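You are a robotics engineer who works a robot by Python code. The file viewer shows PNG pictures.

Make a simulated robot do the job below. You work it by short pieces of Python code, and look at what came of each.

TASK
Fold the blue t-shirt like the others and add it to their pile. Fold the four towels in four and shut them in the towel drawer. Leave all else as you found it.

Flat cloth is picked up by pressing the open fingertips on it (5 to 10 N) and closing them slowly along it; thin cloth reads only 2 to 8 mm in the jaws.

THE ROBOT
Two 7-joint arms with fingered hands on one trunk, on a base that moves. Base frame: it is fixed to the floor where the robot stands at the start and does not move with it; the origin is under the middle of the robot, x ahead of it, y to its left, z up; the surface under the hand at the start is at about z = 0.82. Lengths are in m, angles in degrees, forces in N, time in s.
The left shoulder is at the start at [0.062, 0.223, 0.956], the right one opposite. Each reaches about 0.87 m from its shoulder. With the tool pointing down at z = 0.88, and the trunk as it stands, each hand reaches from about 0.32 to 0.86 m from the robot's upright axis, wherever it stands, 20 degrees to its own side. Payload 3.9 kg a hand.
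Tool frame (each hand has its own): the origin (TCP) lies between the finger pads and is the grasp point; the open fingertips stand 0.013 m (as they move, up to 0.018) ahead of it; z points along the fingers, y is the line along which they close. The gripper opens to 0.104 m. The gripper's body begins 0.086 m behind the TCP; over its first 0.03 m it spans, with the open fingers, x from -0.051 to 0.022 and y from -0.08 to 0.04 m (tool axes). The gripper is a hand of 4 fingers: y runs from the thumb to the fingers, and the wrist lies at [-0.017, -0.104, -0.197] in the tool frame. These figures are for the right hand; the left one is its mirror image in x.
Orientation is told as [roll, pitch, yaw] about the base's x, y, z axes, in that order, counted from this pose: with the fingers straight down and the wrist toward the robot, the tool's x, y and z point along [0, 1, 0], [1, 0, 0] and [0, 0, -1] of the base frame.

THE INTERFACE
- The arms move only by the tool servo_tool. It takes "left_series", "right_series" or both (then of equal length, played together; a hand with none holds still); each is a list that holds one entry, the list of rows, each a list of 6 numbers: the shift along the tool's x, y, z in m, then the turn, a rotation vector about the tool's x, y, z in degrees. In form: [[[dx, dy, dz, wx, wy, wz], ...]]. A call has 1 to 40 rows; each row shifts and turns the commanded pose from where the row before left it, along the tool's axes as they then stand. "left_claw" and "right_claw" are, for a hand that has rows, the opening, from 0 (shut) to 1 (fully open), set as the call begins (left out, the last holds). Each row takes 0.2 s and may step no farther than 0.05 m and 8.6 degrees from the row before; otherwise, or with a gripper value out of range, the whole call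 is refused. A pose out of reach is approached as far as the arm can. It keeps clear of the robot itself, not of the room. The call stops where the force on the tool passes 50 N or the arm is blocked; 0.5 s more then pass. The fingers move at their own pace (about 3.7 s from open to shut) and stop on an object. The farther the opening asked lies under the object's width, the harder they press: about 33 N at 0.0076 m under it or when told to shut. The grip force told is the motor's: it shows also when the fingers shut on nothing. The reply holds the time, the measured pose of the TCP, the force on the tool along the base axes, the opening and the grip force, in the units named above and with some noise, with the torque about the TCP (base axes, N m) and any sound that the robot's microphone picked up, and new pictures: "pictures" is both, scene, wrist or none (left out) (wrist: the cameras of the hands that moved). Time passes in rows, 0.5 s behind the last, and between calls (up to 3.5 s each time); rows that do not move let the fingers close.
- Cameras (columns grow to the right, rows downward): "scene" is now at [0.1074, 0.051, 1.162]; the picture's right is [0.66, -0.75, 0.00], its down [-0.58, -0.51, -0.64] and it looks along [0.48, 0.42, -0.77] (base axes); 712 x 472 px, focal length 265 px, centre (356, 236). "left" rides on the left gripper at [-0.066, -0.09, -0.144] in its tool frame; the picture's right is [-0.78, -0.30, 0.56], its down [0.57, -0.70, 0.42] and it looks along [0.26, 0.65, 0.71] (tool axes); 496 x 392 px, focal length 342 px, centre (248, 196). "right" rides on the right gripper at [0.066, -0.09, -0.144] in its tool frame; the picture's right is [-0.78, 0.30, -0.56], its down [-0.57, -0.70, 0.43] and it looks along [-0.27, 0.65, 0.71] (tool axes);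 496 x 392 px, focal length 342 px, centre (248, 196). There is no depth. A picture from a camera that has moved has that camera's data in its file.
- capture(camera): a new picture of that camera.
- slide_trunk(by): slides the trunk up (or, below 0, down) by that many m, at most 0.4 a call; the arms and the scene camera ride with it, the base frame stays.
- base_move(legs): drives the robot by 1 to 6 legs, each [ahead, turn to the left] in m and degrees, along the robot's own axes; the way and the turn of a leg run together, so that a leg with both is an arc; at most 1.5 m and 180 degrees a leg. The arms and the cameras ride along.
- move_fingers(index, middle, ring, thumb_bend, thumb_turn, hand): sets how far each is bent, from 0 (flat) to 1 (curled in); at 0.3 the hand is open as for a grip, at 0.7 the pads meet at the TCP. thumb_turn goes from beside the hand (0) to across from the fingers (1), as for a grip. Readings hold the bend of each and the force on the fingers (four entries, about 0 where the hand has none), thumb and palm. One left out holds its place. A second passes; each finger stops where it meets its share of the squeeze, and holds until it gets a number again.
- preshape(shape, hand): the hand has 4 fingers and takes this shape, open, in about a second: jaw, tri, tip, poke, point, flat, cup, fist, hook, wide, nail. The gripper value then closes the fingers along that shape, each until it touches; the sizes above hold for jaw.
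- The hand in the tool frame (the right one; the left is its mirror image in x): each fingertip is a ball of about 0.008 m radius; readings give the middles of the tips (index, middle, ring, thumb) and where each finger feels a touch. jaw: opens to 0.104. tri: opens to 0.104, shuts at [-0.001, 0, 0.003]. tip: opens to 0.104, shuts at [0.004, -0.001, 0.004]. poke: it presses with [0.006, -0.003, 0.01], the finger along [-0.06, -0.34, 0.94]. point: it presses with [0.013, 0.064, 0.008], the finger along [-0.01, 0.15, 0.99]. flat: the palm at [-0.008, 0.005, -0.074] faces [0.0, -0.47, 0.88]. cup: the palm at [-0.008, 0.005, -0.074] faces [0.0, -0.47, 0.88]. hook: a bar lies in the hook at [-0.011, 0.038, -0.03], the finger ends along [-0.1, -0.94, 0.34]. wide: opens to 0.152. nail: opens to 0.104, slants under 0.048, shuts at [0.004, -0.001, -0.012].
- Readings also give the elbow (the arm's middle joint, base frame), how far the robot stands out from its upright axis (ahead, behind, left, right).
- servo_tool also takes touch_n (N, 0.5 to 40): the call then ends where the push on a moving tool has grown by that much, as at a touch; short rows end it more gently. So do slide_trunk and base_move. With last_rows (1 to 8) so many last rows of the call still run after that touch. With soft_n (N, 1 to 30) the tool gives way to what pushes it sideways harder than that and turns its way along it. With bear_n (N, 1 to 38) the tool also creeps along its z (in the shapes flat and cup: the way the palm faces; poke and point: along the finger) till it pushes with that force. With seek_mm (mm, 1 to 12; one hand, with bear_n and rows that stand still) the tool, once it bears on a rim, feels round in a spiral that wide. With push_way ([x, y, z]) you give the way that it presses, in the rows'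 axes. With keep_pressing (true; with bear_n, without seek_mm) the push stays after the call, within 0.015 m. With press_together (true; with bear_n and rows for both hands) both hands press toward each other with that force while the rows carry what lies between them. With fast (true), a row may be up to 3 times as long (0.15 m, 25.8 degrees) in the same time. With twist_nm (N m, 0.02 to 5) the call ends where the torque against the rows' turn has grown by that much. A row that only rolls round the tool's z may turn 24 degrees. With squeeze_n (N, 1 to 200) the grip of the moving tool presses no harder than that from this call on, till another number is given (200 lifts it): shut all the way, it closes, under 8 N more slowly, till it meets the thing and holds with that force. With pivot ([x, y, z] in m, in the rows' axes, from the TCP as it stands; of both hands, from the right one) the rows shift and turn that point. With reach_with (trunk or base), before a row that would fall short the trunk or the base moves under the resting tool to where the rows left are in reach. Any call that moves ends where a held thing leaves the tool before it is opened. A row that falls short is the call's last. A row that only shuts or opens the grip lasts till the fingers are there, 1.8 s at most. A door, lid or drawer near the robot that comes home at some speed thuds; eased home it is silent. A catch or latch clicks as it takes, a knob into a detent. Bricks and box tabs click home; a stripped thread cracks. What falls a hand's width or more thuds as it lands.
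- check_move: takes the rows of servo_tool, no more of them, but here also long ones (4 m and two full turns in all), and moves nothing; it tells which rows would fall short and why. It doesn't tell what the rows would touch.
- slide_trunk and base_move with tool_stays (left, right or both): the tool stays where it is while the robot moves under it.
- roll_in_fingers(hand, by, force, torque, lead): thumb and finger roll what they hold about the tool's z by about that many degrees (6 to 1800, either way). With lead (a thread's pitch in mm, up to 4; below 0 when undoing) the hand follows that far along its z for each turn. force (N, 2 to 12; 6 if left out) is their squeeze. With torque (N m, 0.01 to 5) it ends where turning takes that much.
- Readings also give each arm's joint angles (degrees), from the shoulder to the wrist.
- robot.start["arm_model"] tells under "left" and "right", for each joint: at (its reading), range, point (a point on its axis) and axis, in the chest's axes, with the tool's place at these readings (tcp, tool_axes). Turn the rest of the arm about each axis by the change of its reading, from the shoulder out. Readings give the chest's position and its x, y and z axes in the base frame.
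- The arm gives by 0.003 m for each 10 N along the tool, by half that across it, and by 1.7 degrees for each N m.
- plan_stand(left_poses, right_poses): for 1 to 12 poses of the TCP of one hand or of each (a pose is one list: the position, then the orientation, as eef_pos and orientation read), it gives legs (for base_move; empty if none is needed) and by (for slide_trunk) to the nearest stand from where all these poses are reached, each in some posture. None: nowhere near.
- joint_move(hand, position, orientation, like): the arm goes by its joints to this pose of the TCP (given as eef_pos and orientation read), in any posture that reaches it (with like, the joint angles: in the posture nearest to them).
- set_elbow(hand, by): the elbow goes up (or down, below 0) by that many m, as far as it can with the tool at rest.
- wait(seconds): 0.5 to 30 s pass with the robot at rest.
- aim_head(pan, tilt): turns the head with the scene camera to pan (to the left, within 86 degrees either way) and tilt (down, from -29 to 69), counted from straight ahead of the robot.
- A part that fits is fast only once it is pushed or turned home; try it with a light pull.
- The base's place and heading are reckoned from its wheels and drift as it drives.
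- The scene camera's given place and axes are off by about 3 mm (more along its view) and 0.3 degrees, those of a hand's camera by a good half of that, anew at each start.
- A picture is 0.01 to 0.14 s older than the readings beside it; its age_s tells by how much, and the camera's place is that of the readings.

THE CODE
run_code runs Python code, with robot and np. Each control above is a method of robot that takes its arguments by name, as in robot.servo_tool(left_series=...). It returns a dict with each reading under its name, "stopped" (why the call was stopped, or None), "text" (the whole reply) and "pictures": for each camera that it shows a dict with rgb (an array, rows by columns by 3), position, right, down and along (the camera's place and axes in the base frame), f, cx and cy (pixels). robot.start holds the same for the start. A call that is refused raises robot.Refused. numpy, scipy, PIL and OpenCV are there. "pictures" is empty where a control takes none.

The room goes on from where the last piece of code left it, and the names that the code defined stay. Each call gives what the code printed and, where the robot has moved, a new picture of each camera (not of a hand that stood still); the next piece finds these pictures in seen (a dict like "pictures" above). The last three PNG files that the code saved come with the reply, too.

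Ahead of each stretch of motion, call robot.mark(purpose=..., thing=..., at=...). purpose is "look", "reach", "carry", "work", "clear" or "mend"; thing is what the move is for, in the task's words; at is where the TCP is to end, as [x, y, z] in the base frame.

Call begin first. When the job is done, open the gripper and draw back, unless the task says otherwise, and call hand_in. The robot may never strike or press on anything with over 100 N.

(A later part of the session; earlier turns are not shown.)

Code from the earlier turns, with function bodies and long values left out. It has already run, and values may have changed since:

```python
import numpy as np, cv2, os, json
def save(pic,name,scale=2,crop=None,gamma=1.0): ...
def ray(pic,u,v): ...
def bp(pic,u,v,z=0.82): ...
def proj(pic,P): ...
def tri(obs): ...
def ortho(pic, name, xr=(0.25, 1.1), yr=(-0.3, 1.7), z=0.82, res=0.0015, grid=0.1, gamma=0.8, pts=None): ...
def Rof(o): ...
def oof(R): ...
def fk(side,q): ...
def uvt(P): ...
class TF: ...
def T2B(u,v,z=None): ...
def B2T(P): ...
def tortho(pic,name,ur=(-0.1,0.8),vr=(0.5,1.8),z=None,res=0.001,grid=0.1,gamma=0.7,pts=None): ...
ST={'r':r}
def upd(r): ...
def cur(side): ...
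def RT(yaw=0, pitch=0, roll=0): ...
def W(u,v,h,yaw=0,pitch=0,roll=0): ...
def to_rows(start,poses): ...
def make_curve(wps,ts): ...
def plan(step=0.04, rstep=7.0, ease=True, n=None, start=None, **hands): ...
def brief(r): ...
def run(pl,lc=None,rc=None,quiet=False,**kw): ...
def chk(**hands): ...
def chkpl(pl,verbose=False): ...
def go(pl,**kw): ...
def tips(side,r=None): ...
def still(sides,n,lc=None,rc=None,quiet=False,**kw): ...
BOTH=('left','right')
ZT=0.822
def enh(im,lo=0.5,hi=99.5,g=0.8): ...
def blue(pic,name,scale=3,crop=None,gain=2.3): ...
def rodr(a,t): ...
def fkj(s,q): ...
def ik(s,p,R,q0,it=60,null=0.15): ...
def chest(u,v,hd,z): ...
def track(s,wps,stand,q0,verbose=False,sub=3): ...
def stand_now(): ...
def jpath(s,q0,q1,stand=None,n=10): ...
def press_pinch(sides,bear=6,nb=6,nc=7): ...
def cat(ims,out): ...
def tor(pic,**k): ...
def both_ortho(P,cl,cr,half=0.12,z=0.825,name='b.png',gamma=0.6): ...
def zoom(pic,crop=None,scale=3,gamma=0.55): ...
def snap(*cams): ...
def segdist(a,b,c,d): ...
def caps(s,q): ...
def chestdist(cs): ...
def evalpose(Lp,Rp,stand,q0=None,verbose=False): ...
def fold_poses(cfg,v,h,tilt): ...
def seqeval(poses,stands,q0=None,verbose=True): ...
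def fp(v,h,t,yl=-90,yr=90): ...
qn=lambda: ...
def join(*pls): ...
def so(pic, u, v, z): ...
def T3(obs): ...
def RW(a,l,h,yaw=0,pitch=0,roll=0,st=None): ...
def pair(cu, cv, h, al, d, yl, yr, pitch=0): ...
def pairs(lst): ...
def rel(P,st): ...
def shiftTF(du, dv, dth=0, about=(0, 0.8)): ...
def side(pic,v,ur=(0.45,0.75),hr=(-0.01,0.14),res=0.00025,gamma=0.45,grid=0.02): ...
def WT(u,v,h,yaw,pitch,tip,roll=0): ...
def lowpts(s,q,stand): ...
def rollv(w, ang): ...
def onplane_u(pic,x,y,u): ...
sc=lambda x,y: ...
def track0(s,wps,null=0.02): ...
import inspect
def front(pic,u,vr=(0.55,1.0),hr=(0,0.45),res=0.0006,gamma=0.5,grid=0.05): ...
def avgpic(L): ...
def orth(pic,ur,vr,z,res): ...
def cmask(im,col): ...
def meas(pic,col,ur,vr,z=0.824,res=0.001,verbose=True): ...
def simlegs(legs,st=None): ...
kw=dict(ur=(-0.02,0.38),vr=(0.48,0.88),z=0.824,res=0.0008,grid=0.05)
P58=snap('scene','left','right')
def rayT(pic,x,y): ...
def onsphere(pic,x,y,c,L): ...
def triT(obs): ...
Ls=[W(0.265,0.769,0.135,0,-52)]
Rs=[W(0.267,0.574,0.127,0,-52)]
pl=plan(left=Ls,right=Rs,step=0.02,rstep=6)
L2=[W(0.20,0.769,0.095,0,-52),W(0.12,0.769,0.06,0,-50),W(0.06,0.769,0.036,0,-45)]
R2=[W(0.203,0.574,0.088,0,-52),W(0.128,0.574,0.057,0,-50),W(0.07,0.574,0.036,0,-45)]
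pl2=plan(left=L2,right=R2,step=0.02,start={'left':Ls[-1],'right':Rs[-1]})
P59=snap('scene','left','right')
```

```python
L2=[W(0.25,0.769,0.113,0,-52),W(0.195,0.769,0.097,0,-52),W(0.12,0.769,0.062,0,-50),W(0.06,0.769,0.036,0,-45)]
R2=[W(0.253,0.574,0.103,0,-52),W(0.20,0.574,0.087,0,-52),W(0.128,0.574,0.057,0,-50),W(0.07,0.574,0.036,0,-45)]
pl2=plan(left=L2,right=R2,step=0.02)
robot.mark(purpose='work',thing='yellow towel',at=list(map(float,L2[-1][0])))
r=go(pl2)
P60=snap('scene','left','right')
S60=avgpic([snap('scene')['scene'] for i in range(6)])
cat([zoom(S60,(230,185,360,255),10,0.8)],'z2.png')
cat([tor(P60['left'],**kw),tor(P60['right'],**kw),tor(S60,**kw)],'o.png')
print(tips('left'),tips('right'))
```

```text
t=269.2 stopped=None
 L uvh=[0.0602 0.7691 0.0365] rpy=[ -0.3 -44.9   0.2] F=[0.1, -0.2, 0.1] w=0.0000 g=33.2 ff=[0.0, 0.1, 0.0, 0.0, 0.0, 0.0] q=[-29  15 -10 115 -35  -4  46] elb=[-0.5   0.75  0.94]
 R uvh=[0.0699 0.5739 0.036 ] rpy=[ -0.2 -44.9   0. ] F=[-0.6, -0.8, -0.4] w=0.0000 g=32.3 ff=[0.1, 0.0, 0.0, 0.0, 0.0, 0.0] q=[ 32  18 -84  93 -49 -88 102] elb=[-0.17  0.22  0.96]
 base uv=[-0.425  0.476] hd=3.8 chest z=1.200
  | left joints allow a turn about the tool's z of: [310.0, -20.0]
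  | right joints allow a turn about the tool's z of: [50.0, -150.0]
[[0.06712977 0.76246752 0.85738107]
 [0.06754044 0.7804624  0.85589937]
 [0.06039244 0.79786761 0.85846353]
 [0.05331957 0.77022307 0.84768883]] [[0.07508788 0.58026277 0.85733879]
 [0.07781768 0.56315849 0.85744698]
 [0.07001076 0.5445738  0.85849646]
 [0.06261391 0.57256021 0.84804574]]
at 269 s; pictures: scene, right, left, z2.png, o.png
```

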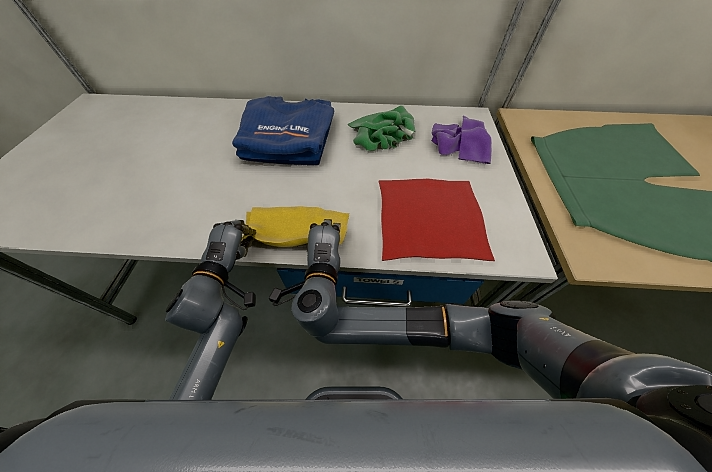

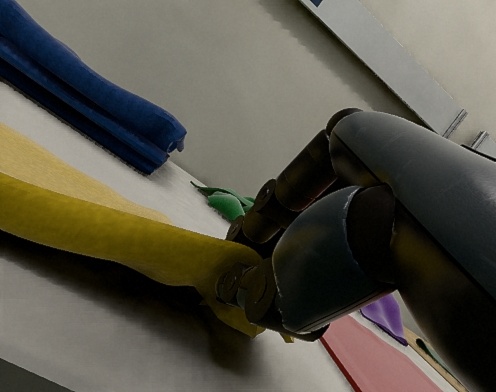

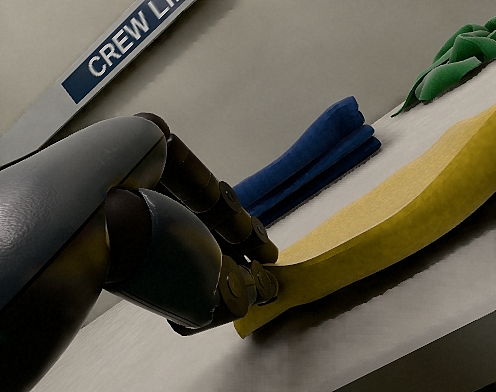

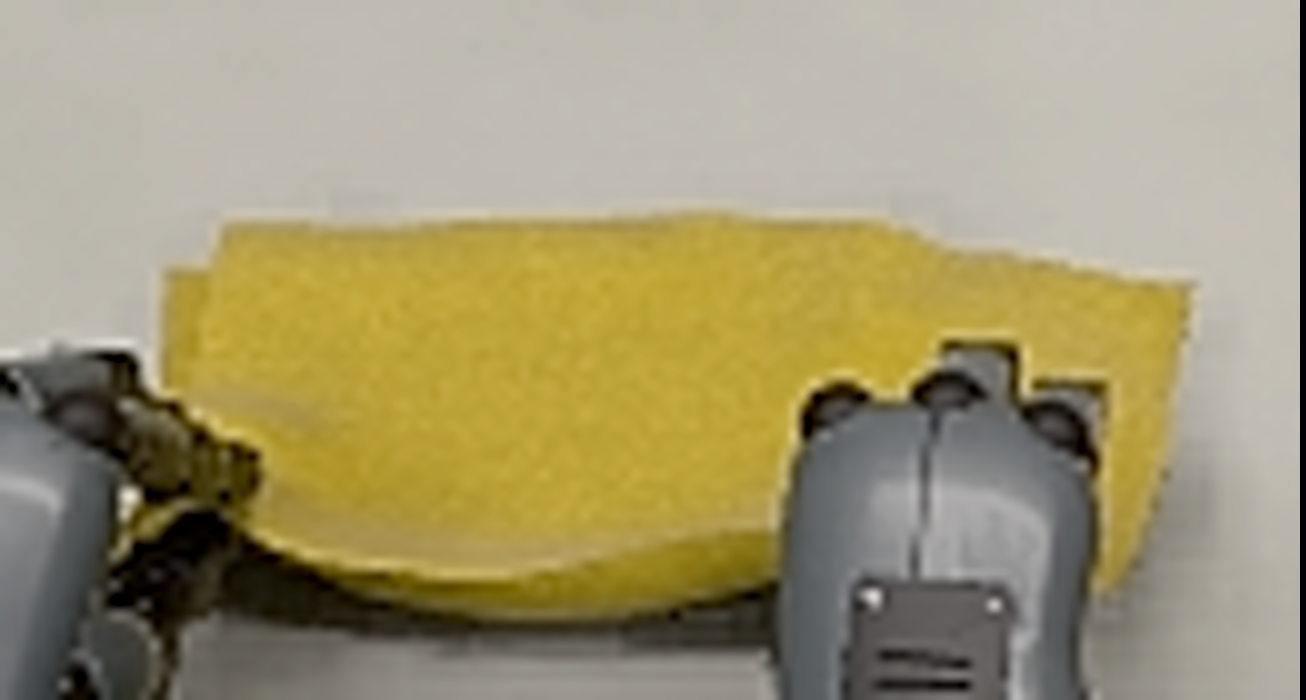

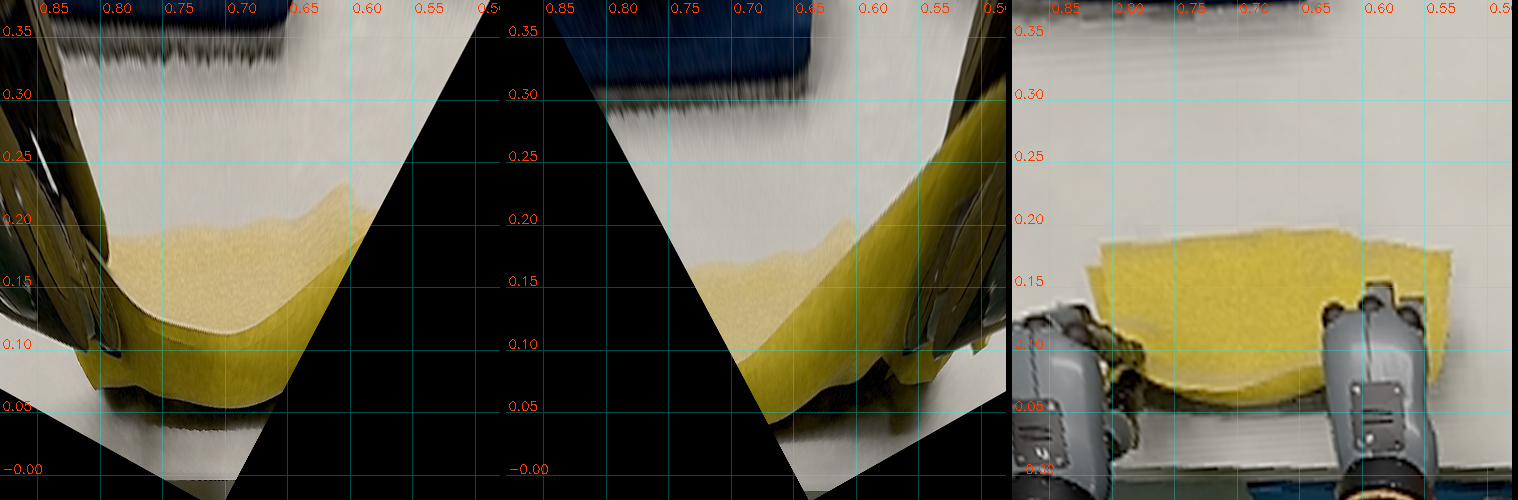

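```python
pl1=plan(left=[W(0.058,0.769,0.037,0,-45)],right=[W(0.068,0.574,0.037,0,-45)],n=5,ease=False)
L2=[W(0.025,0.769,0.040,0,-45),W(0.0,0.765,0.06,0,-42),W(0.005,0.745,0.10,0,-35)]
R2=[W(0.028,0.574,0.040,0,-45),W(0.0,0.565,0.06,0,-42),W(0.005,0.54,0.10,0,-35)]
pl2=plan(left=L2,right=R2,step=0.016,start={'left':pl1['left'][-1],'right':pl1['right'][-1]})
robot.mark(purpose='clear',thing='yellow towel',at=list(map(float,L2[-1][0])))
r=go(join(pl1,pl2),lc=0.45,rc=0.45)
P61=snap('scene','left','right')
S61=avgpic([snap('scene')['scene'] for i in range(6)])
cat([zoom(S61,(230,185,360,255),10,0.8)],'z2.png')
cat([tor(P61['left'],**kw),tor(P61['right'],**kw),tor(S61,**kw)],'o.png')
```

```text
t=272.7 stopped=None
 L uvh=[0.0039 0.7451 0.1   ] rpy=[  0.7 -35.1  -0.3] F=[0.0, -0.2, -0.2] w=0.0477 g=0.0 ff=[0.0, 0.0, 0.0, 0.1, 0.0, 0.1] q=[-36  37 -16 138 -29 -29  53] elb=[-0.53  0.85  1.  ]
 R uvh=[0.0049 0.5399 0.0999] rpy=[ -0.1 -34.9   0.1] F=[-0.5, -0.9, 0.1] w=0.0471 g=0.0 ff=[0.0, 0.0, 0.1, 0.0, 0.0, 0.0] q=[ 27  24 -81 118 -43 -97  86] elb=[-0.19  0.18  0.96]
 base uv=[-0.425  0.476] hd=3.8 chest z=1.200
  | left joints allow a turn about the tool's z of: [300.0, -30.0]
  | right joints allow a turn about the tool's z of: [40.0, -270.0]
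at 273 s; pictures: scene, right, left, z2.png, o.png
```

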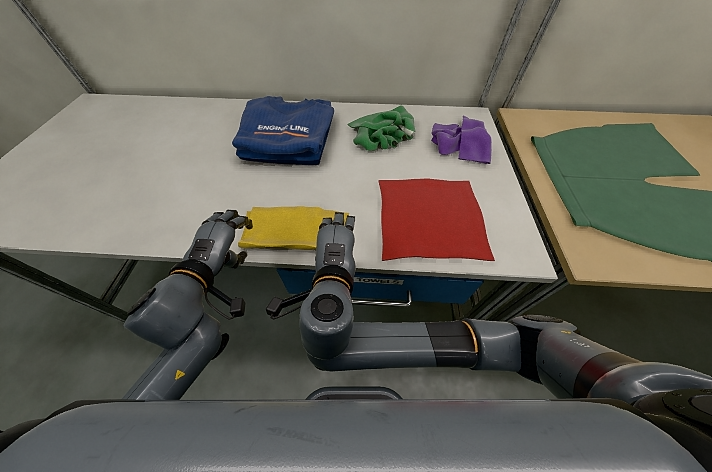

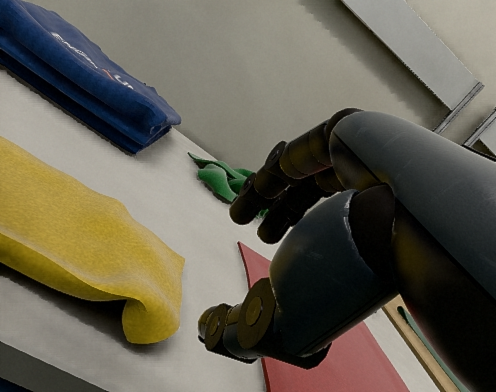

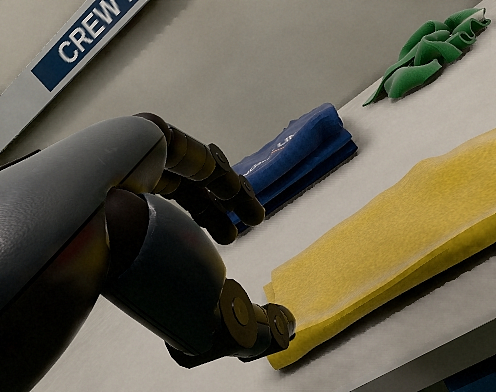

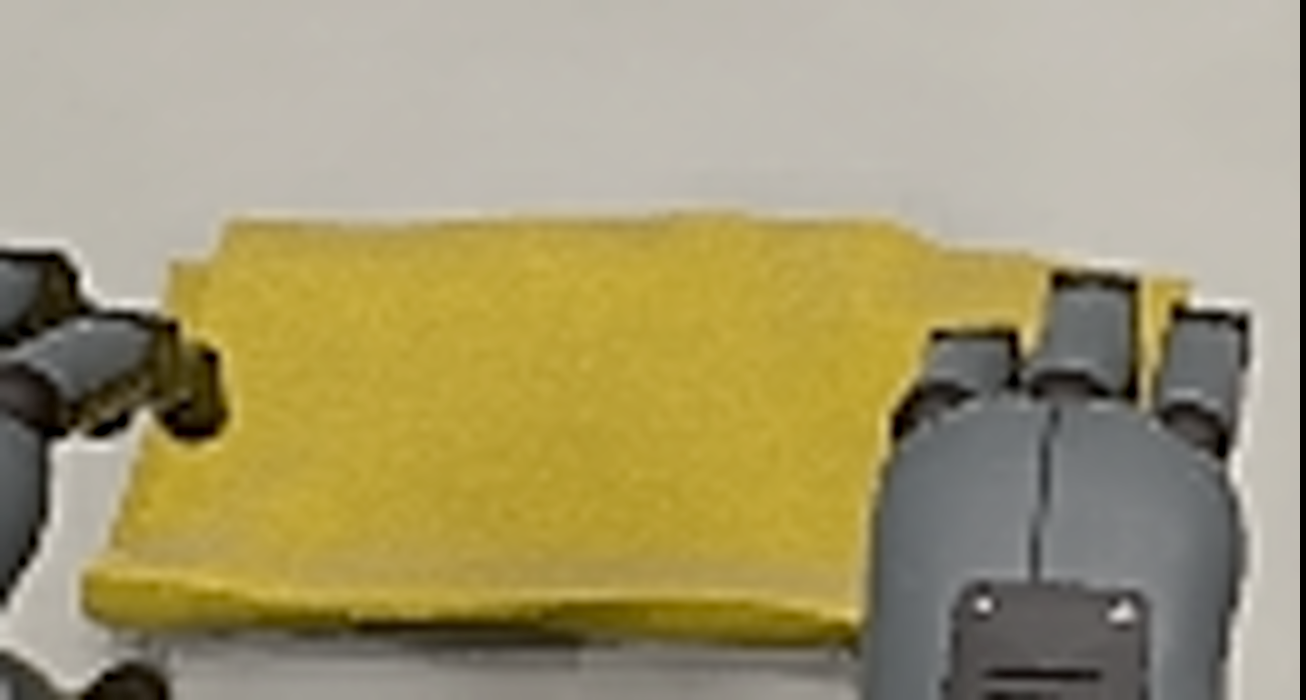

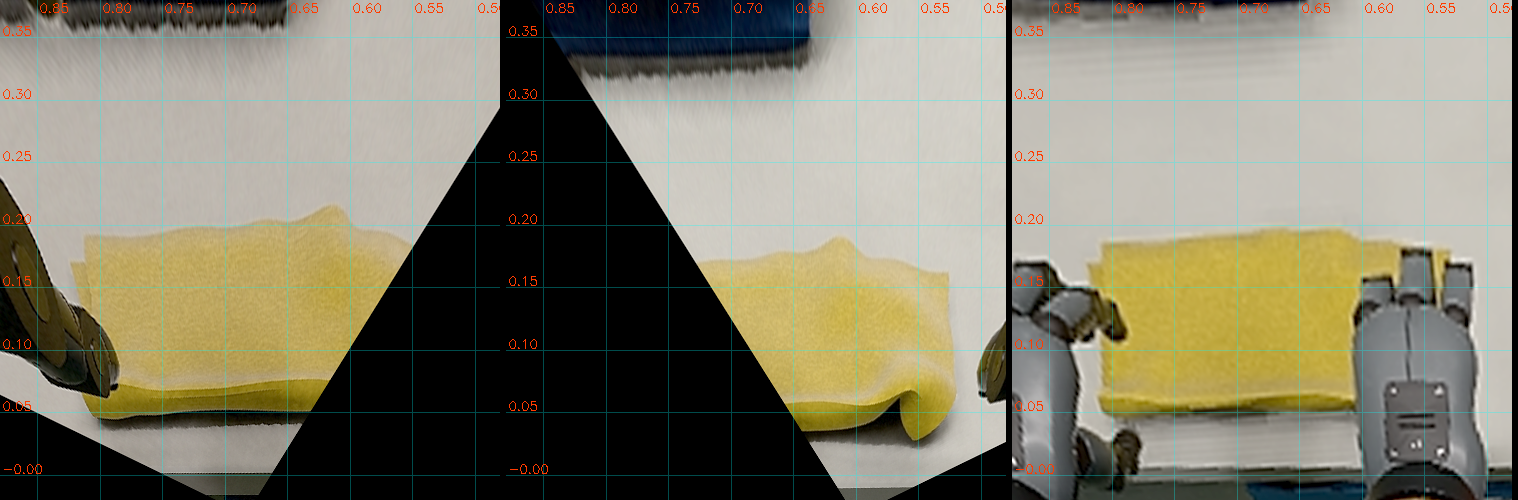

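```python
Ls=[W(0.07,0.60,0.11,2,-22),W(0.16,0.44,0.075,2.5,-7),W(0.1815,0.398,0.035,2.5,-1.5)]
Rs=[W(0.07,0.395,0.11,2,-22),W(0.165,0.24,0.075,2.5,-7),W(0.1895,0.204,0.035,2.5,-2.5)]
pl=plan(left=Ls,right=Rs,step=0.04)
print(len(pl['left']))
robot.mark(purpose='reach',thing='red towel',at=list(map(float,W(0.1815,0.398,0.01)[0])))
r=go(pl,lc=0.5,rc=0.5)
P62=snap('scene','left','right')
kr=dict(ur=(-0.02,0.38),vr=(0.10,0.50),z=0.824,res=0.0008,grid=0.05)
cat([tor(P62['left'],**kr),tor(P62['right'],**kr),tor(P62['scene'],**kr)],'o.png')
print(tips('left'),tips('right'))
S62=avgpic([snap('scene')['scene'] for i in range(6)])
cat([zoom(S62,(230,185,360,255),10,0.8)],'z2.png')
```

```text
13
t=275.9 stopped=None
 L uvh=[0.1806 0.3977 0.0367] rpy=[-0.3 -1.5  2.3] F=[-0.1, 0.3, 0.2] w=0.0510 g=0.0 ff=[0.1, 0.1, 0.0, 0.0, 0.0, 0.1] q=[ 46   6 -58  78   7 -79  69] elb=[-0.14  0.69  1.01]
 R uvh=[0.1901 0.2041 0.0358] rpy=[ 0.2 -2.6  2.4] F=[-0.7, -0.5, 0.2] w=0.0510 g=0.2 ff=[0.1, 0.0, 0.1, 0.0, 0.0, 0.0] q=[ 26  72 -48 110  33 -48  59] elb=[-0.22  0.    1.12]
 base uv=[-0.425  0.476] hd=3.8 chest z=1.200
  | left joints allow a turn about the tool's z of: [120.0, -40.0]
  | right joints allow a turn about the tool's z of: [40.0, -200.0]
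[[0.21496139 0.38910936 0.85584109]
 [0.21419185 0.41039541 0.85573222]
 [0.21335349 0.43189085 0.85792149]
 [0.14570127 0.39658308 0.85478331]] [[0.22322098 0.21568984 0.85445542]
 [0.22495669 0.19504141 0.85552292]
 [0.22541157 0.17352843 0.85913051]
 [0.15643046 0.20282241 0.85246648]]
at 276 s; pictures: scene, right, left, o.png, z2.png
```

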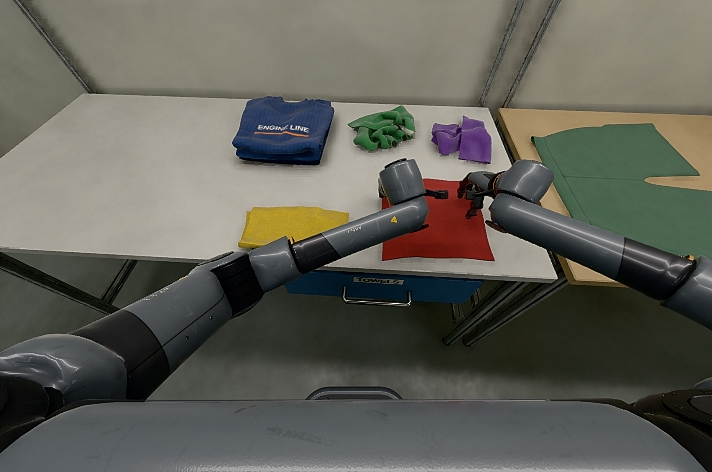

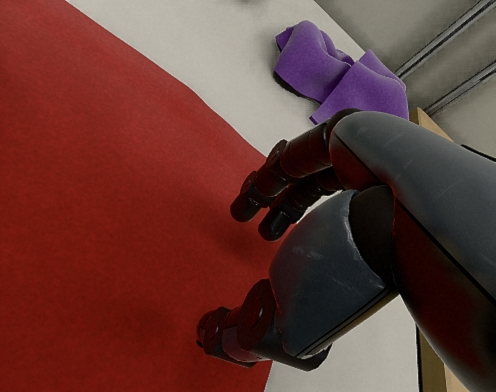

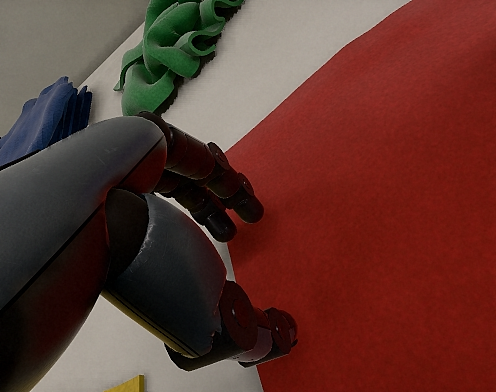

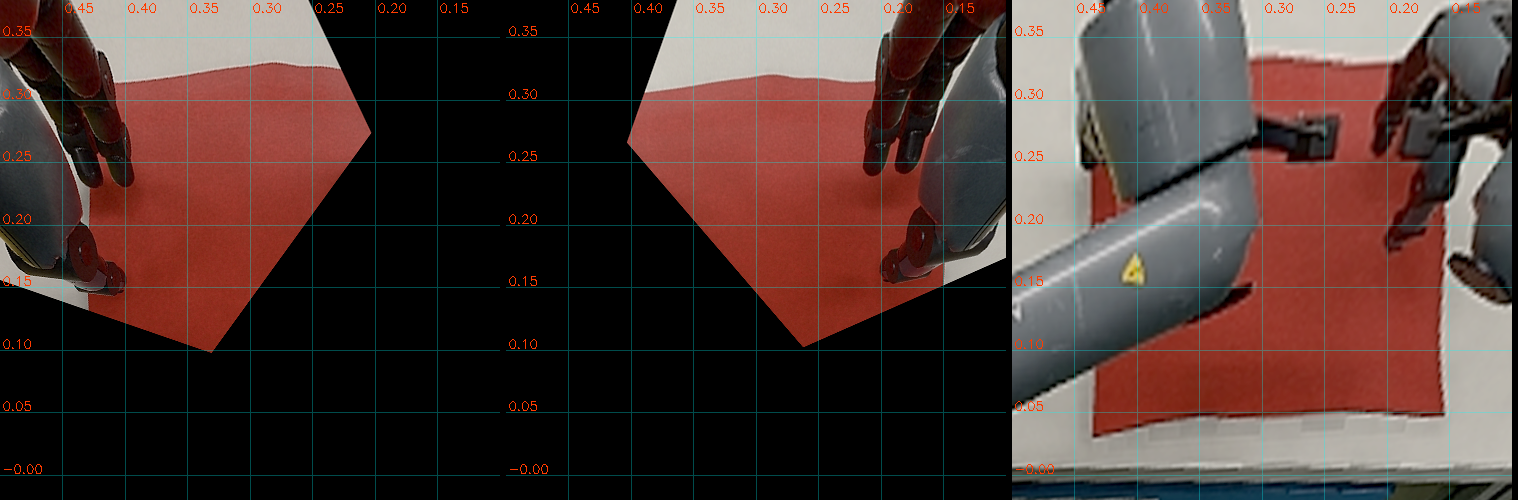

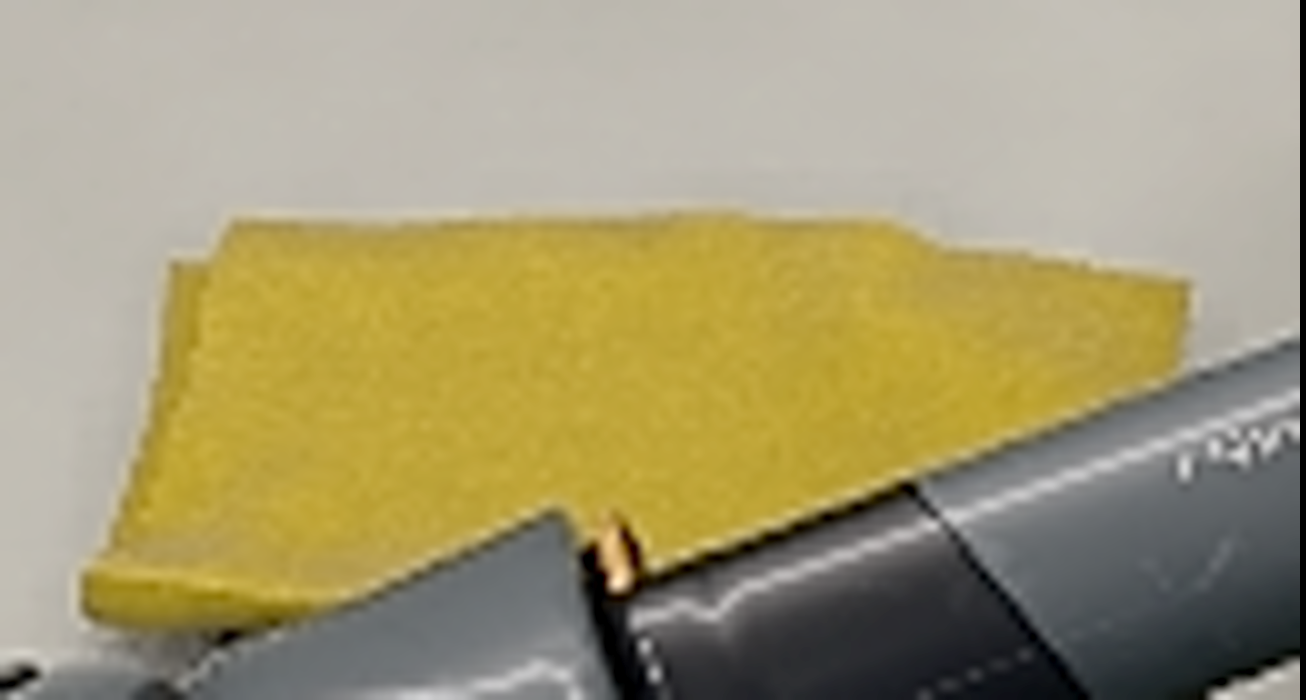

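```python
pl=plan(left=[W(0.181,0.388,0.017,2.5,-1.0)],right=[W(0.185,0.194,0.015,2.5,-1.8)],step=0.01)
r=go(pl,quiet=True)
r=press_pinch(BOTH,bear=8,nb=5)
print(ST['r']['left_fingertips'],ST['r']['right_fingertips'])
P63=snap('scene','left','right')
cat([tor(P63['left'],**kr),tor(P63['right'],**kr),tor(P63['scene'],**kr)],'o.png')
```

```text
t=279.0 stopped=None
 L uvh=[0.1809 0.3868 0.0142] rpy=[ 0.1 -0.9  2.2] F=[0.4, 0.8, 8.7] w=0.0519 g=0.0 ff=[0.0, 0.1, 0.1, 0.0, 0.0, 0.0] q=[ 47   3 -60  72   6 -76  69] elb=[-0.14  0.67  1.01]
 R uvh=[0.1848 0.1939 0.01  ] rpy=[-0.3 -1.6  2.4] F=[0.3, -1.1, 7.2] w=0.0516 g=0.1 ff=[0.1, 0.0, 0.0, 0.0, 0.1, 0.1] q=[ 25  70 -50 107  32 -46  58] elb=[-0.22  0.    1.11]
 base uv=[-0.425  0.476] hd=3.8 chest z=1.200
  | left joints allow a turn about the tool's z of: [110.0, -40.0]
  | right joints allow a turn about the tool's z of: [40.0, -30.0]
left [[0.2152 0.3781 0.8329]
 [0.2145 0.3994 0.833 ]
 [0.2137 0.4209 0.8353]
 [0.146  0.3857 0.8327]]
right [[0.2179 0.2054 0.828 ]
 [0.2197 0.1848 0.8292]
 [0.2202 0.1633 0.833 ]
 [0.1511 0.1926 0.8273]]
t=283.1 stopped=None
 L uvh=[0.1807 0.3862 0.0166] rpy=[ 0.  -1.3  2.1] F=[1.1, -2.6, 7.8] w=0.0000 g=32.9 ff=[0.0, 0.0, 0.0, 0.0, 0.0, 0.1] q=[ 47   3 -60  73   6 -76  70] elb=[-0.14  0.67  1.01]
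 R uvh=[0.1847 0.1952 0.0109] rpy=[-0.3 -2.3  2.5] F=[-1.6, 2.1, 7.9] w=0.0000 g=32.8 ff=[0.1, 0.0, 0.1, 0.1, 0.0, 0.1] q=[ 24  70 -49 107  31 -46  59] elb=[-0.22  0.01  1.11]
 base uv=[-0.425  0.476] hd=3.8 chest z=1.200
  | left joints allow a turn about the tool's z of: [110.0, -40.0]
  | right joints allow a turn about the tool's z of: [40.0, -30.0]
[[-0.0069, 0.0026, 0.0041], [0.011, 0.0063, 0.0047], [0.0289, 0.0015, 0.0005], [0.001, -0.0116, 0.002]] [[0.0067, 0.0016, 0.0039], [-0.0104, 0.005, 0.0047], [-0.0291, -0.0001, -0.0005], [0.0002, -0.0134, 0.003]]
at 283 s; pictures: scene, right, left, o.png
```

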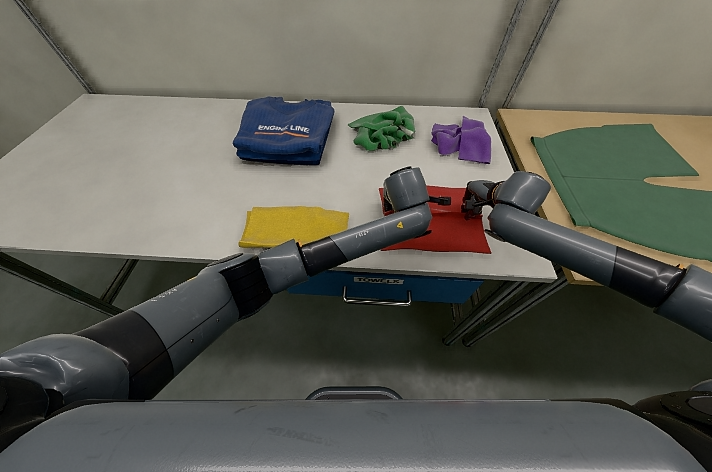

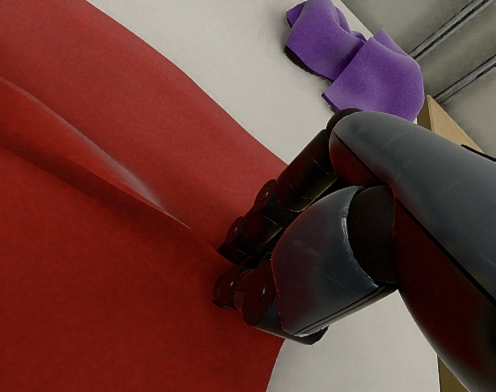

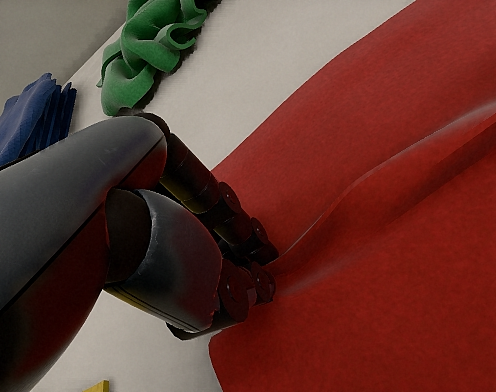

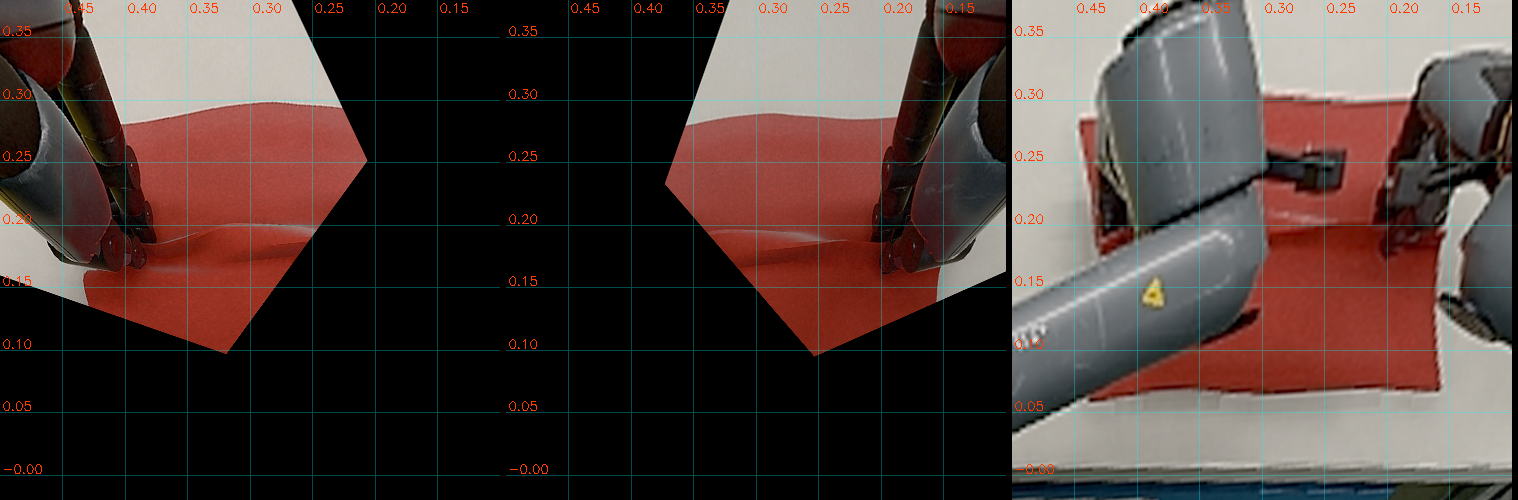

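```python
def prs(way,vl,vr,yaw=0):
    return [W(u,vl,h,yaw,p) for u,h,p in way],[W(u,vr,h,yaw,p) for u,h,p in way]
Ls=[W(0.195,0.387,0.085,1.5,-18),W(0.235,0.388,0.145,0.5,-40),W(0.265,0.388,0.150,0,-52)]
Rs=[W(0.197,0.195,0.080,1.5,-18),W(0.236,0.195,0.140,0.5,-40),W(0.265,0.195,0.145,0,-52)]
pl=plan(left=Ls,right=Rs,step=0.022,rstep=6)
L2,R2=prs([(0.25,0.120,-52),(0.195,0.102,-52),(0.12,0.065,-50),(0.06,0.038,-45)],0.388,0.195)
R2=[(p-np.array([0,0,0.004]),R) for p,R in R2]
pl2=plan(left=L2,right=R2,step=0.02,start={'left':Ls[-1],'right':Rs[-1]})
print(len(pl['left']),len(pl2['left']),chkpl(join(pl,pl2)))
robot.mark(purpose='work',thing='red towel',at=list(map(float,L2[-1][0])))
r=go(pl)
P64=snap('scene')
if r['left_fingertips'][3][1]<-0.008 and r['right_fingertips'][3][1]<-0.008:
    r=go(plan(left=L2,right=R2,step=0.02))
P65=snap('scene','left','right')
S65=avgpic([snap('scene')['scene'] for i in range(6)])
cat([zoom(P64['scene'],(360,120,520,230),4,0.8),zoom(S65,(360,170,520,280),4,0.8)],'z2.png')
cat([tor(P65['left'],**kr),tor(P65['right'],**kr),tor(S65,**kr)],'o.png')
```

```text
11 15 True
t=285.7 stopped=None
 L uvh=[0.2658 0.3878 0.1438] rpy=[ -0.2 -51.5   0.2] F=[0.3, -5.8, -0.4] w=0.0000 g=32.6 ff=[0.0, 0.0, 0.0, 0.0, 0.1, 0.1] q=[ 51  10 -70  69 -42 -64 101] elb=[-0.12  0.7   1.03]
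 R uvh=[0.2662 0.1952 0.1384] rpy=[  0.5 -51.3  -0.5] F=[-0.9, 4.7, -0.7] w=0.0000 g=32.6 ff=[0.1, 0.0, 0.1, 0.1, 0.0, 0.0] q=[  4  40 -16  95 -52 -20  92] elb=[-0.28  0.08  0.98]
 base uv=[-0.425  0.476] hd=3.8 chest z=1.200
  | left joints allow a turn about the tool's z of: [170.0, -50.0]
  | right joints allow a turn about the tool's z of: [40.0, -320.0]
t=289.0 stopped=None
 L uvh=[0.061  0.3885 0.0376] rpy=[ -0.2 -45.3   0.2] F=[0.2, -2.9, -0.1] w=0.0000 g=33.4 ff=[0.0, 0.0, 0.1, 0.0, 0.1, 0.0] q=[ 30  15 -85  91 -53 -82 101] elb=[-0.21  0.74  0.95]
 R uvh=[0.0607 0.1938 0.0334] rpy=[  0.  -45.1   0. ] F=[-0.3, 1.7, -0.4] w=0.0000 g=32.8 ff=[0.0, 0.1, 0.0, 0.0, 0.0, 0.0] q=[-34  37  -6 113 -97 -16 130] elb=[-0.47  0.08  1.  ]
 base uv=[-0.425  0.476] hd=3.8 chest z=1.200
  | left joints allow a turn about the tool's z of: [150.0, -40.0]
  | right joints allow a turn about the tool's z of: [40.0, -70.0]
at 289 s; pictures: scene, right, left, z2.png, o.png
```

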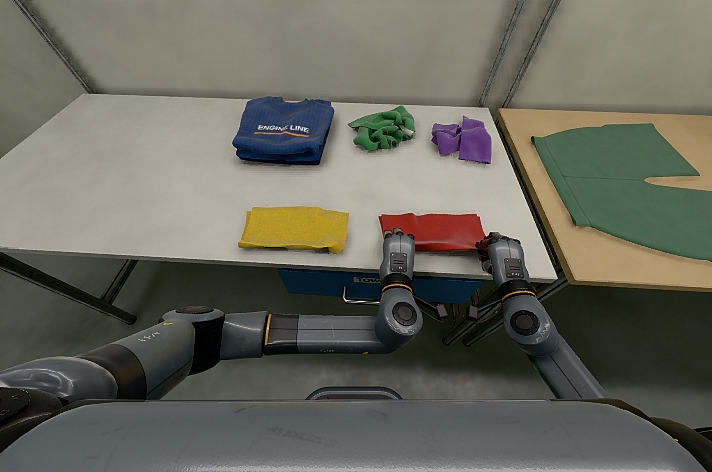

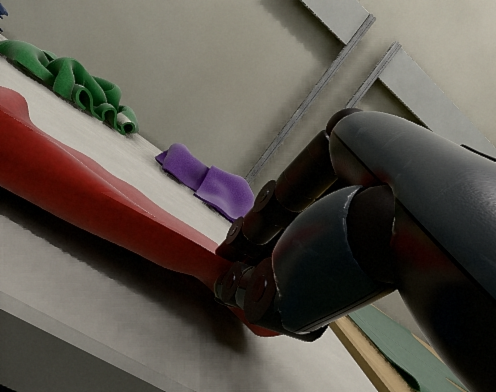

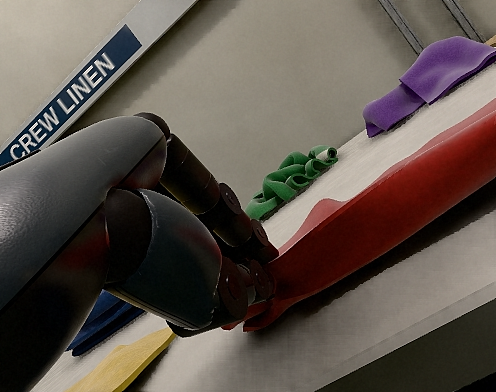

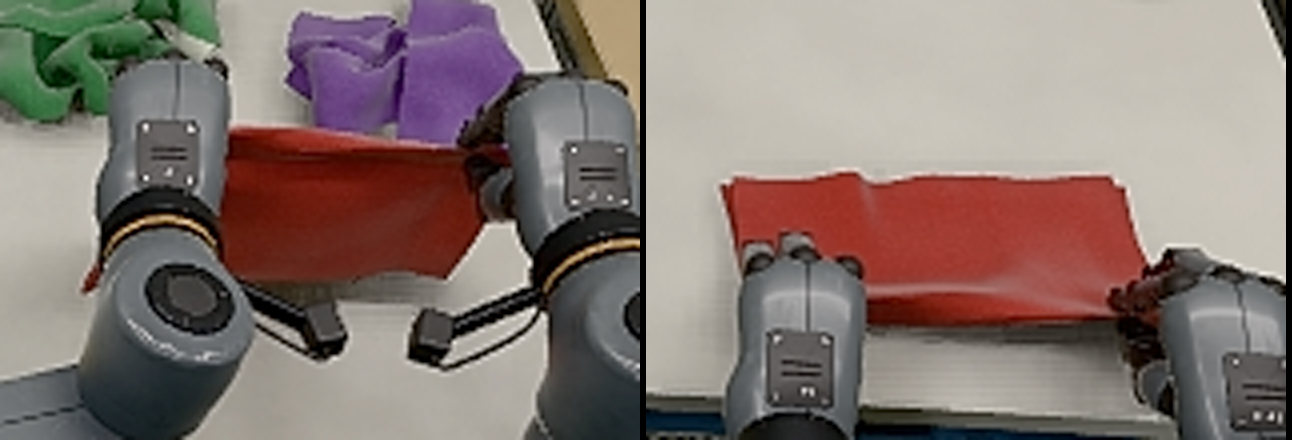

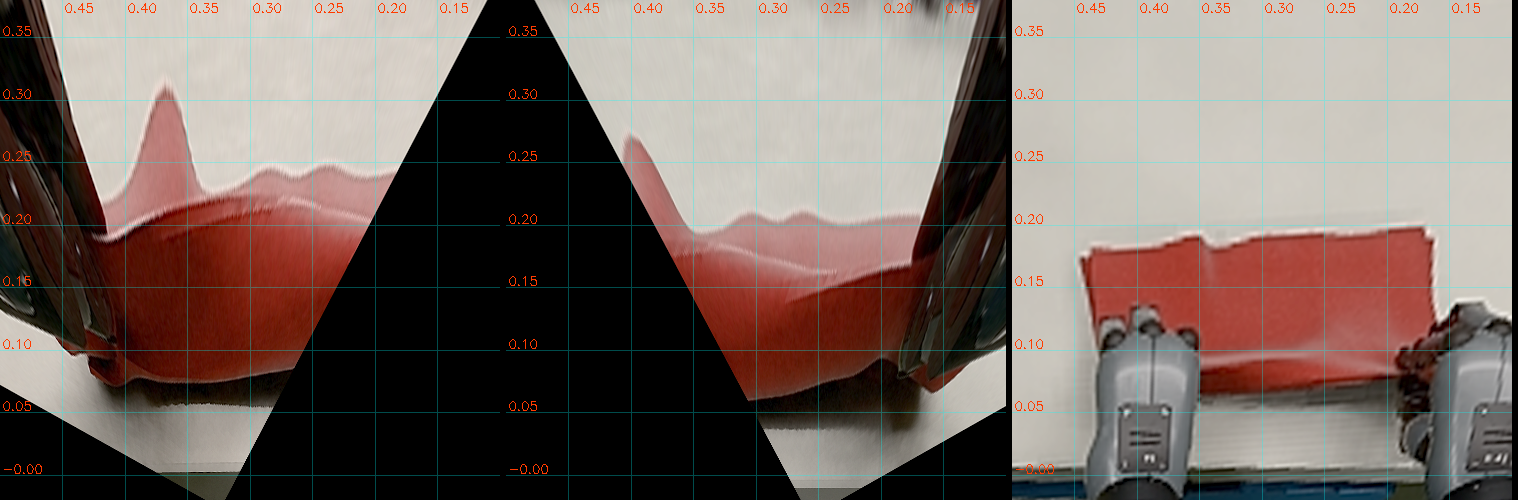

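```python
pl1=plan(left=[W(0.059,0.387,0.038,0,-45)],right=[W(0.059,0.196,0.034,0,-45)],n=5,ease=False)
L2=[W(0.025,0.387,0.041,0,-45),W(0.0,0.39,0.06,0,-42),W(0.01,0.43,0.11,0,-32),W(0.08,0.56,0.16,3,-14)]
R2=[W(0.025,0.196,0.038,0,-45),W(0.0,0.197,0.06,0,-42),W(0.01,0.22,0.11,0,-32),W(0.11,0.33,0.16,10,-14)]
pl2=plan(left=L2,right=R2,step=0.022,start={'left':pl1['left'][-1],'right':pl1['right'][-1]})
robot.mark(purpose='clear',thing='red towel',at=list(map(float,L2[-1][0])))
print(len(pl2['left']))
r=go(join(pl1,pl2),lc=0.5,rc=0.5)
P66=snap('scene','left','right')
S66=avgpic([snap('scene')['scene'] for i in range(6)])
cat([tor(S66,ur=(-0.05,0.8),vr=(0,0.9),z=0.826,res=0.001,grid=0.1)],'o.png')
for st in [(-0.11,0.47,15,1.2),(-0.11,0.47,8,1.15),(-0.12,0.47,5,1.1)]:
    print(st)
    ps=[(W(0.585,0.515,0.01,33,0),W(0.69,0.35,0.01,33,0)),(W(0.37,0.55,0.26,0,15),W(0.37,0.34,0.26,0,15)),(W(0.63,0.55,0.012,0,0),W(0.63,0.34,0.012,0,0)),(W(0.33,0.54,0.036,0,-45),W(0.33,0.345,0.036,0,-45))]
    seqeval(ps,[st]*4)
```

```text
16
t=294.3 stopped=None
 L uvh=[0.08   0.5609 0.1601] rpy=[  0.1 -13.8   3.2] F=[-0.1, -0.1, 0.0] w=0.0519 g=0.1 ff=[0.0, 0.0, 0.0, 0.0, 0.0, 0.0] q=[ 26  32 -48 131  -3 -95  61] elb=[-0.22  0.83  0.98]
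 R uvh=[0.1105 0.3292 0.1592] rpy=[ -0.3 -14.2   9.7] F=[-0.2, -0.6, 0.2] w=0.0516 g=0.1 ff=[0.0, 0.0, 0.1, 0.0, 0.0, 0.1] q=[-48 142  25 132  12 -37 125] elb=[-0.2   0.07  1.37]
 base uv=[-0.425  0.476] hd=3.8 chest z=1.200
  | left joints allow a turn about the tool's z of: [270.0, -50.0]
  | right joints allow a turn about the tool's z of: [40.0, -100.0]
(-0.11, 0.47, 15, 1.2)
(-0.11, 0.47, 15, 1.2) err 0.000 mg 10 chest 0.004 arms 0.024 {'left': [79, -13, -96, 25, 56, -61, 90], 'right': [52, 48, -54, 59, 73, -42, -1]}
(-0.11, 0.47, 15, 1.2) err 0.000 mg 0 chest 0.079 arms 0.038 {'left': [96, 48, -75, 118, 82, -81, 77], 'right': [38, 103, -22, 144, 89, -82, 75]}
(-0.11, 0.47, 15, 1.2) err 0.004 mg 16 chest 0.016 arms 0.040 {'left': [83, -7, -111, 24, 87, -35, 48], 'right': [41, 56, -55, 85, 35, -55, 63]}
(-0.11, 0.47, 15, 1.2) err 0.000 mg 19 chest 0.035 arms 0.023 {'left': [23, 36, -83, 109, -60, -68, 102], 'right': [-16, 63, -55, 125, -71, -74, 116]}
(-0.11, 0.47, 8, 1.15)
(-0.11, 0.47, 8, 1.15) err 0.000 mg 26 chest 0.030 arms 0.024 {'left': [64, 3, -59, 53, 19, -82, 85], 'right': [62, 38, -55, 53, 73, -48, -4]}
(-0.11, 0.47, 8, 1.15) err 0.000 mg 7 chest 0.087 arms 0.038 {'left': [99, 59, -72, 122, 90, -84, 77], 'right': [75, 91, -50, 137, 93, -88, 74]}
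(-0.11, 0.47, 8, 1.15) err 0.000 mg 43 chest 0.056 arms 0.038 {'left': [77, 20, -84, 57, 53, -50, 61], 'right': [61, 55, -73, 85, 45, -54, 66]}
(-0.11, 0.47, 8, 1.15) err 0.000 mg 12 chest 0.041 arms 0.023 {'left': [14, 41, -74, 121, -60, -70, 93], 'right': [-8, 63, -58, 132, -65, -72, 107]}
(-0.12, 0.47, 5, 1.1)
(-0.12, 0.47, 5, 1.1) err 0.000 mg 27 chest 0.041 arms 0.024 {'left': [66, 10, -57, 60, 23, -88, 84], 'right': [70, 33, -54, 44, 76, -52, -8]}
(-0.12, 0.47, 5, 1.1) err 0.000 mg 15 chest 0.088 arms 0.038 {'left': [106, 63, -72, 118, 97, -87, 74], 'right': [94, 86, -63, 129, 99, -90, 71]}
(-0.12, 0.47, 5, 1.1) err 0.000 mg 51 chest 0.065 arms 0.038 {'left': [80, 28, -84, 64, 58, -53, 61], 'right': [73, 53, -82, 82, 55, -53, 65]}
(-0.12, 0.47, 5, 1.1) err 0.000 mg 5 chest 0.053 arms 0.023 {'left': [16, 43, -71, 129, -53, -75, 87], 'right': [2, 66, -61, 139, -56, -75, 100]}
at 294 s; pictures: scene, right, left, o.png
```

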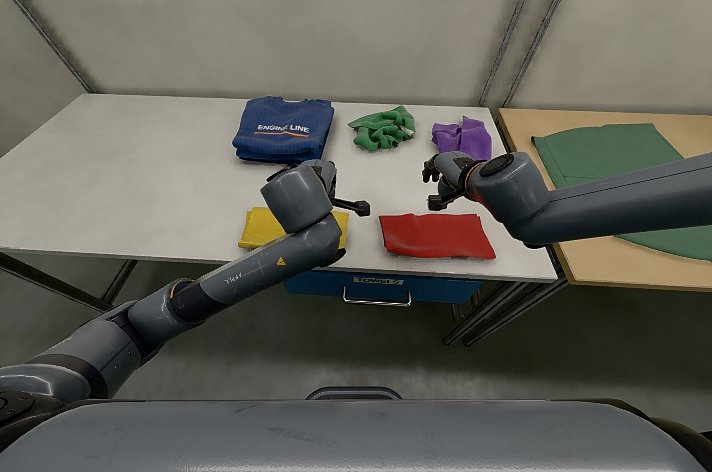

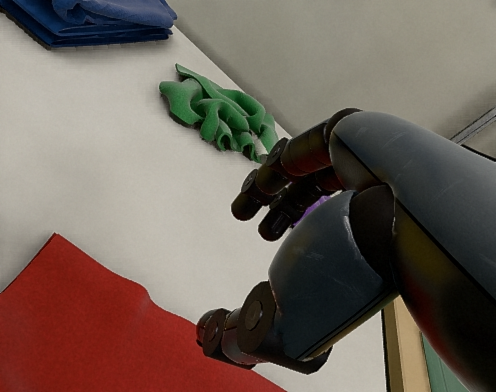

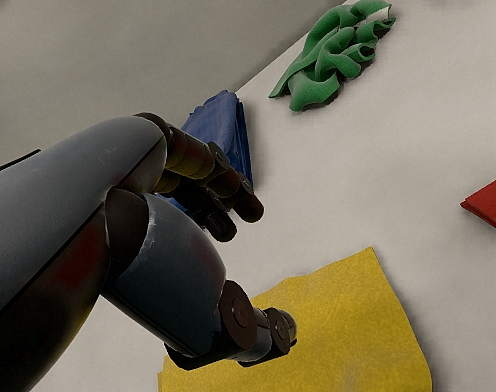

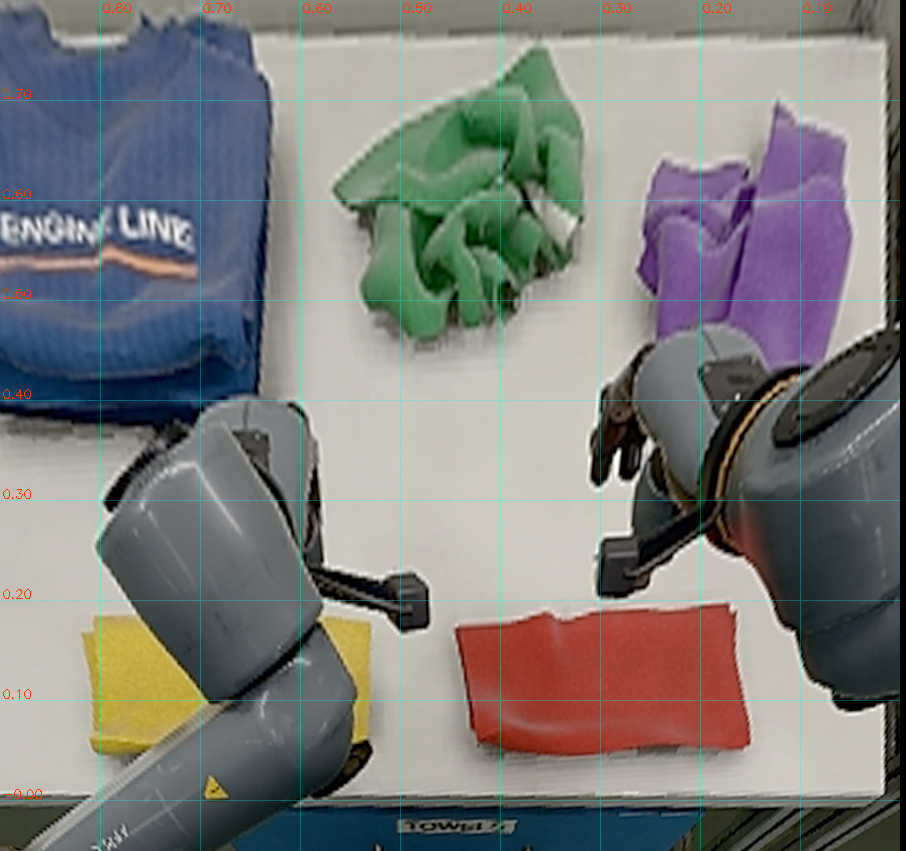

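```python
robot.mark(purpose='reach',thing='green towel',at=list(map(float,T2B(0.585,0.52,ZT+0.01))))
upd(robot.base_move(legs=[[0.30,1.5]]))
brief(ST['r']); print(ST['r']['text'][:300])
P67=snap('scene','left','right')
S67=avgpic([snap('scene')['scene'] for i in range(8)])
cat([tor(S67,ur=(-0.05,0.8),vr=(-0.05,0.9),z=0.828,res=0.001,grid=0.1)],'o.png')
cat([zoom(P67['left'],(150,0,496,300),2.4,0.55),zoom(P67['right'],(0,0,346,300),2.4,0.55)],'z.png')
```

```text
t=296.2 stopped=None
 L uvh=[0.3782 0.5998 0.1587] rpy=[  0.1 -13.6   5.1] F=[0.1, -0.2, -0.1] w=0.0519 g=0.0 ff=[0.0, 0.0, 0.1, 0.1, 0.0, 0.0] q=[ 26  32 -48 131  -3 -95  61] elb=[0.06 0.86 0.98]
 R uvh=[0.4152 0.3688 0.1575] rpy=[ -0.3 -14.   11.6] F=[0.1, -0.4, -0.1] w=0.0516 g=0.1 ff=[0.0, 0.1, 0.0, 0.0, 0.0, 0.0] q=[-48 142  25 132  11 -37 125] elb=[0.11 0.1  1.37]
 base uv=[-0.128  0.496] hd=5.2 chest z=1.200
clock: 296.2
left_eef_pos: [0.7698, 0.6667, 0.9807]
left_orientation: [0.1, -13.6, 8.2]
left_ft_force: [0.1, -0.2, -0.1]
left_wrist_torque: [0.01, -0.01, 0.03]
left_gripper_width: 0.0519
left_grasp_force: 0.0
left_shape: jaw
left_bend: [0.5, 0.5, 0.5, 0.5, 1.0]
left_finger forces: [0.0, 0.0, 0.1, 0.
at 296 s; pictures: scene, right, left, o.png, z.png
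```

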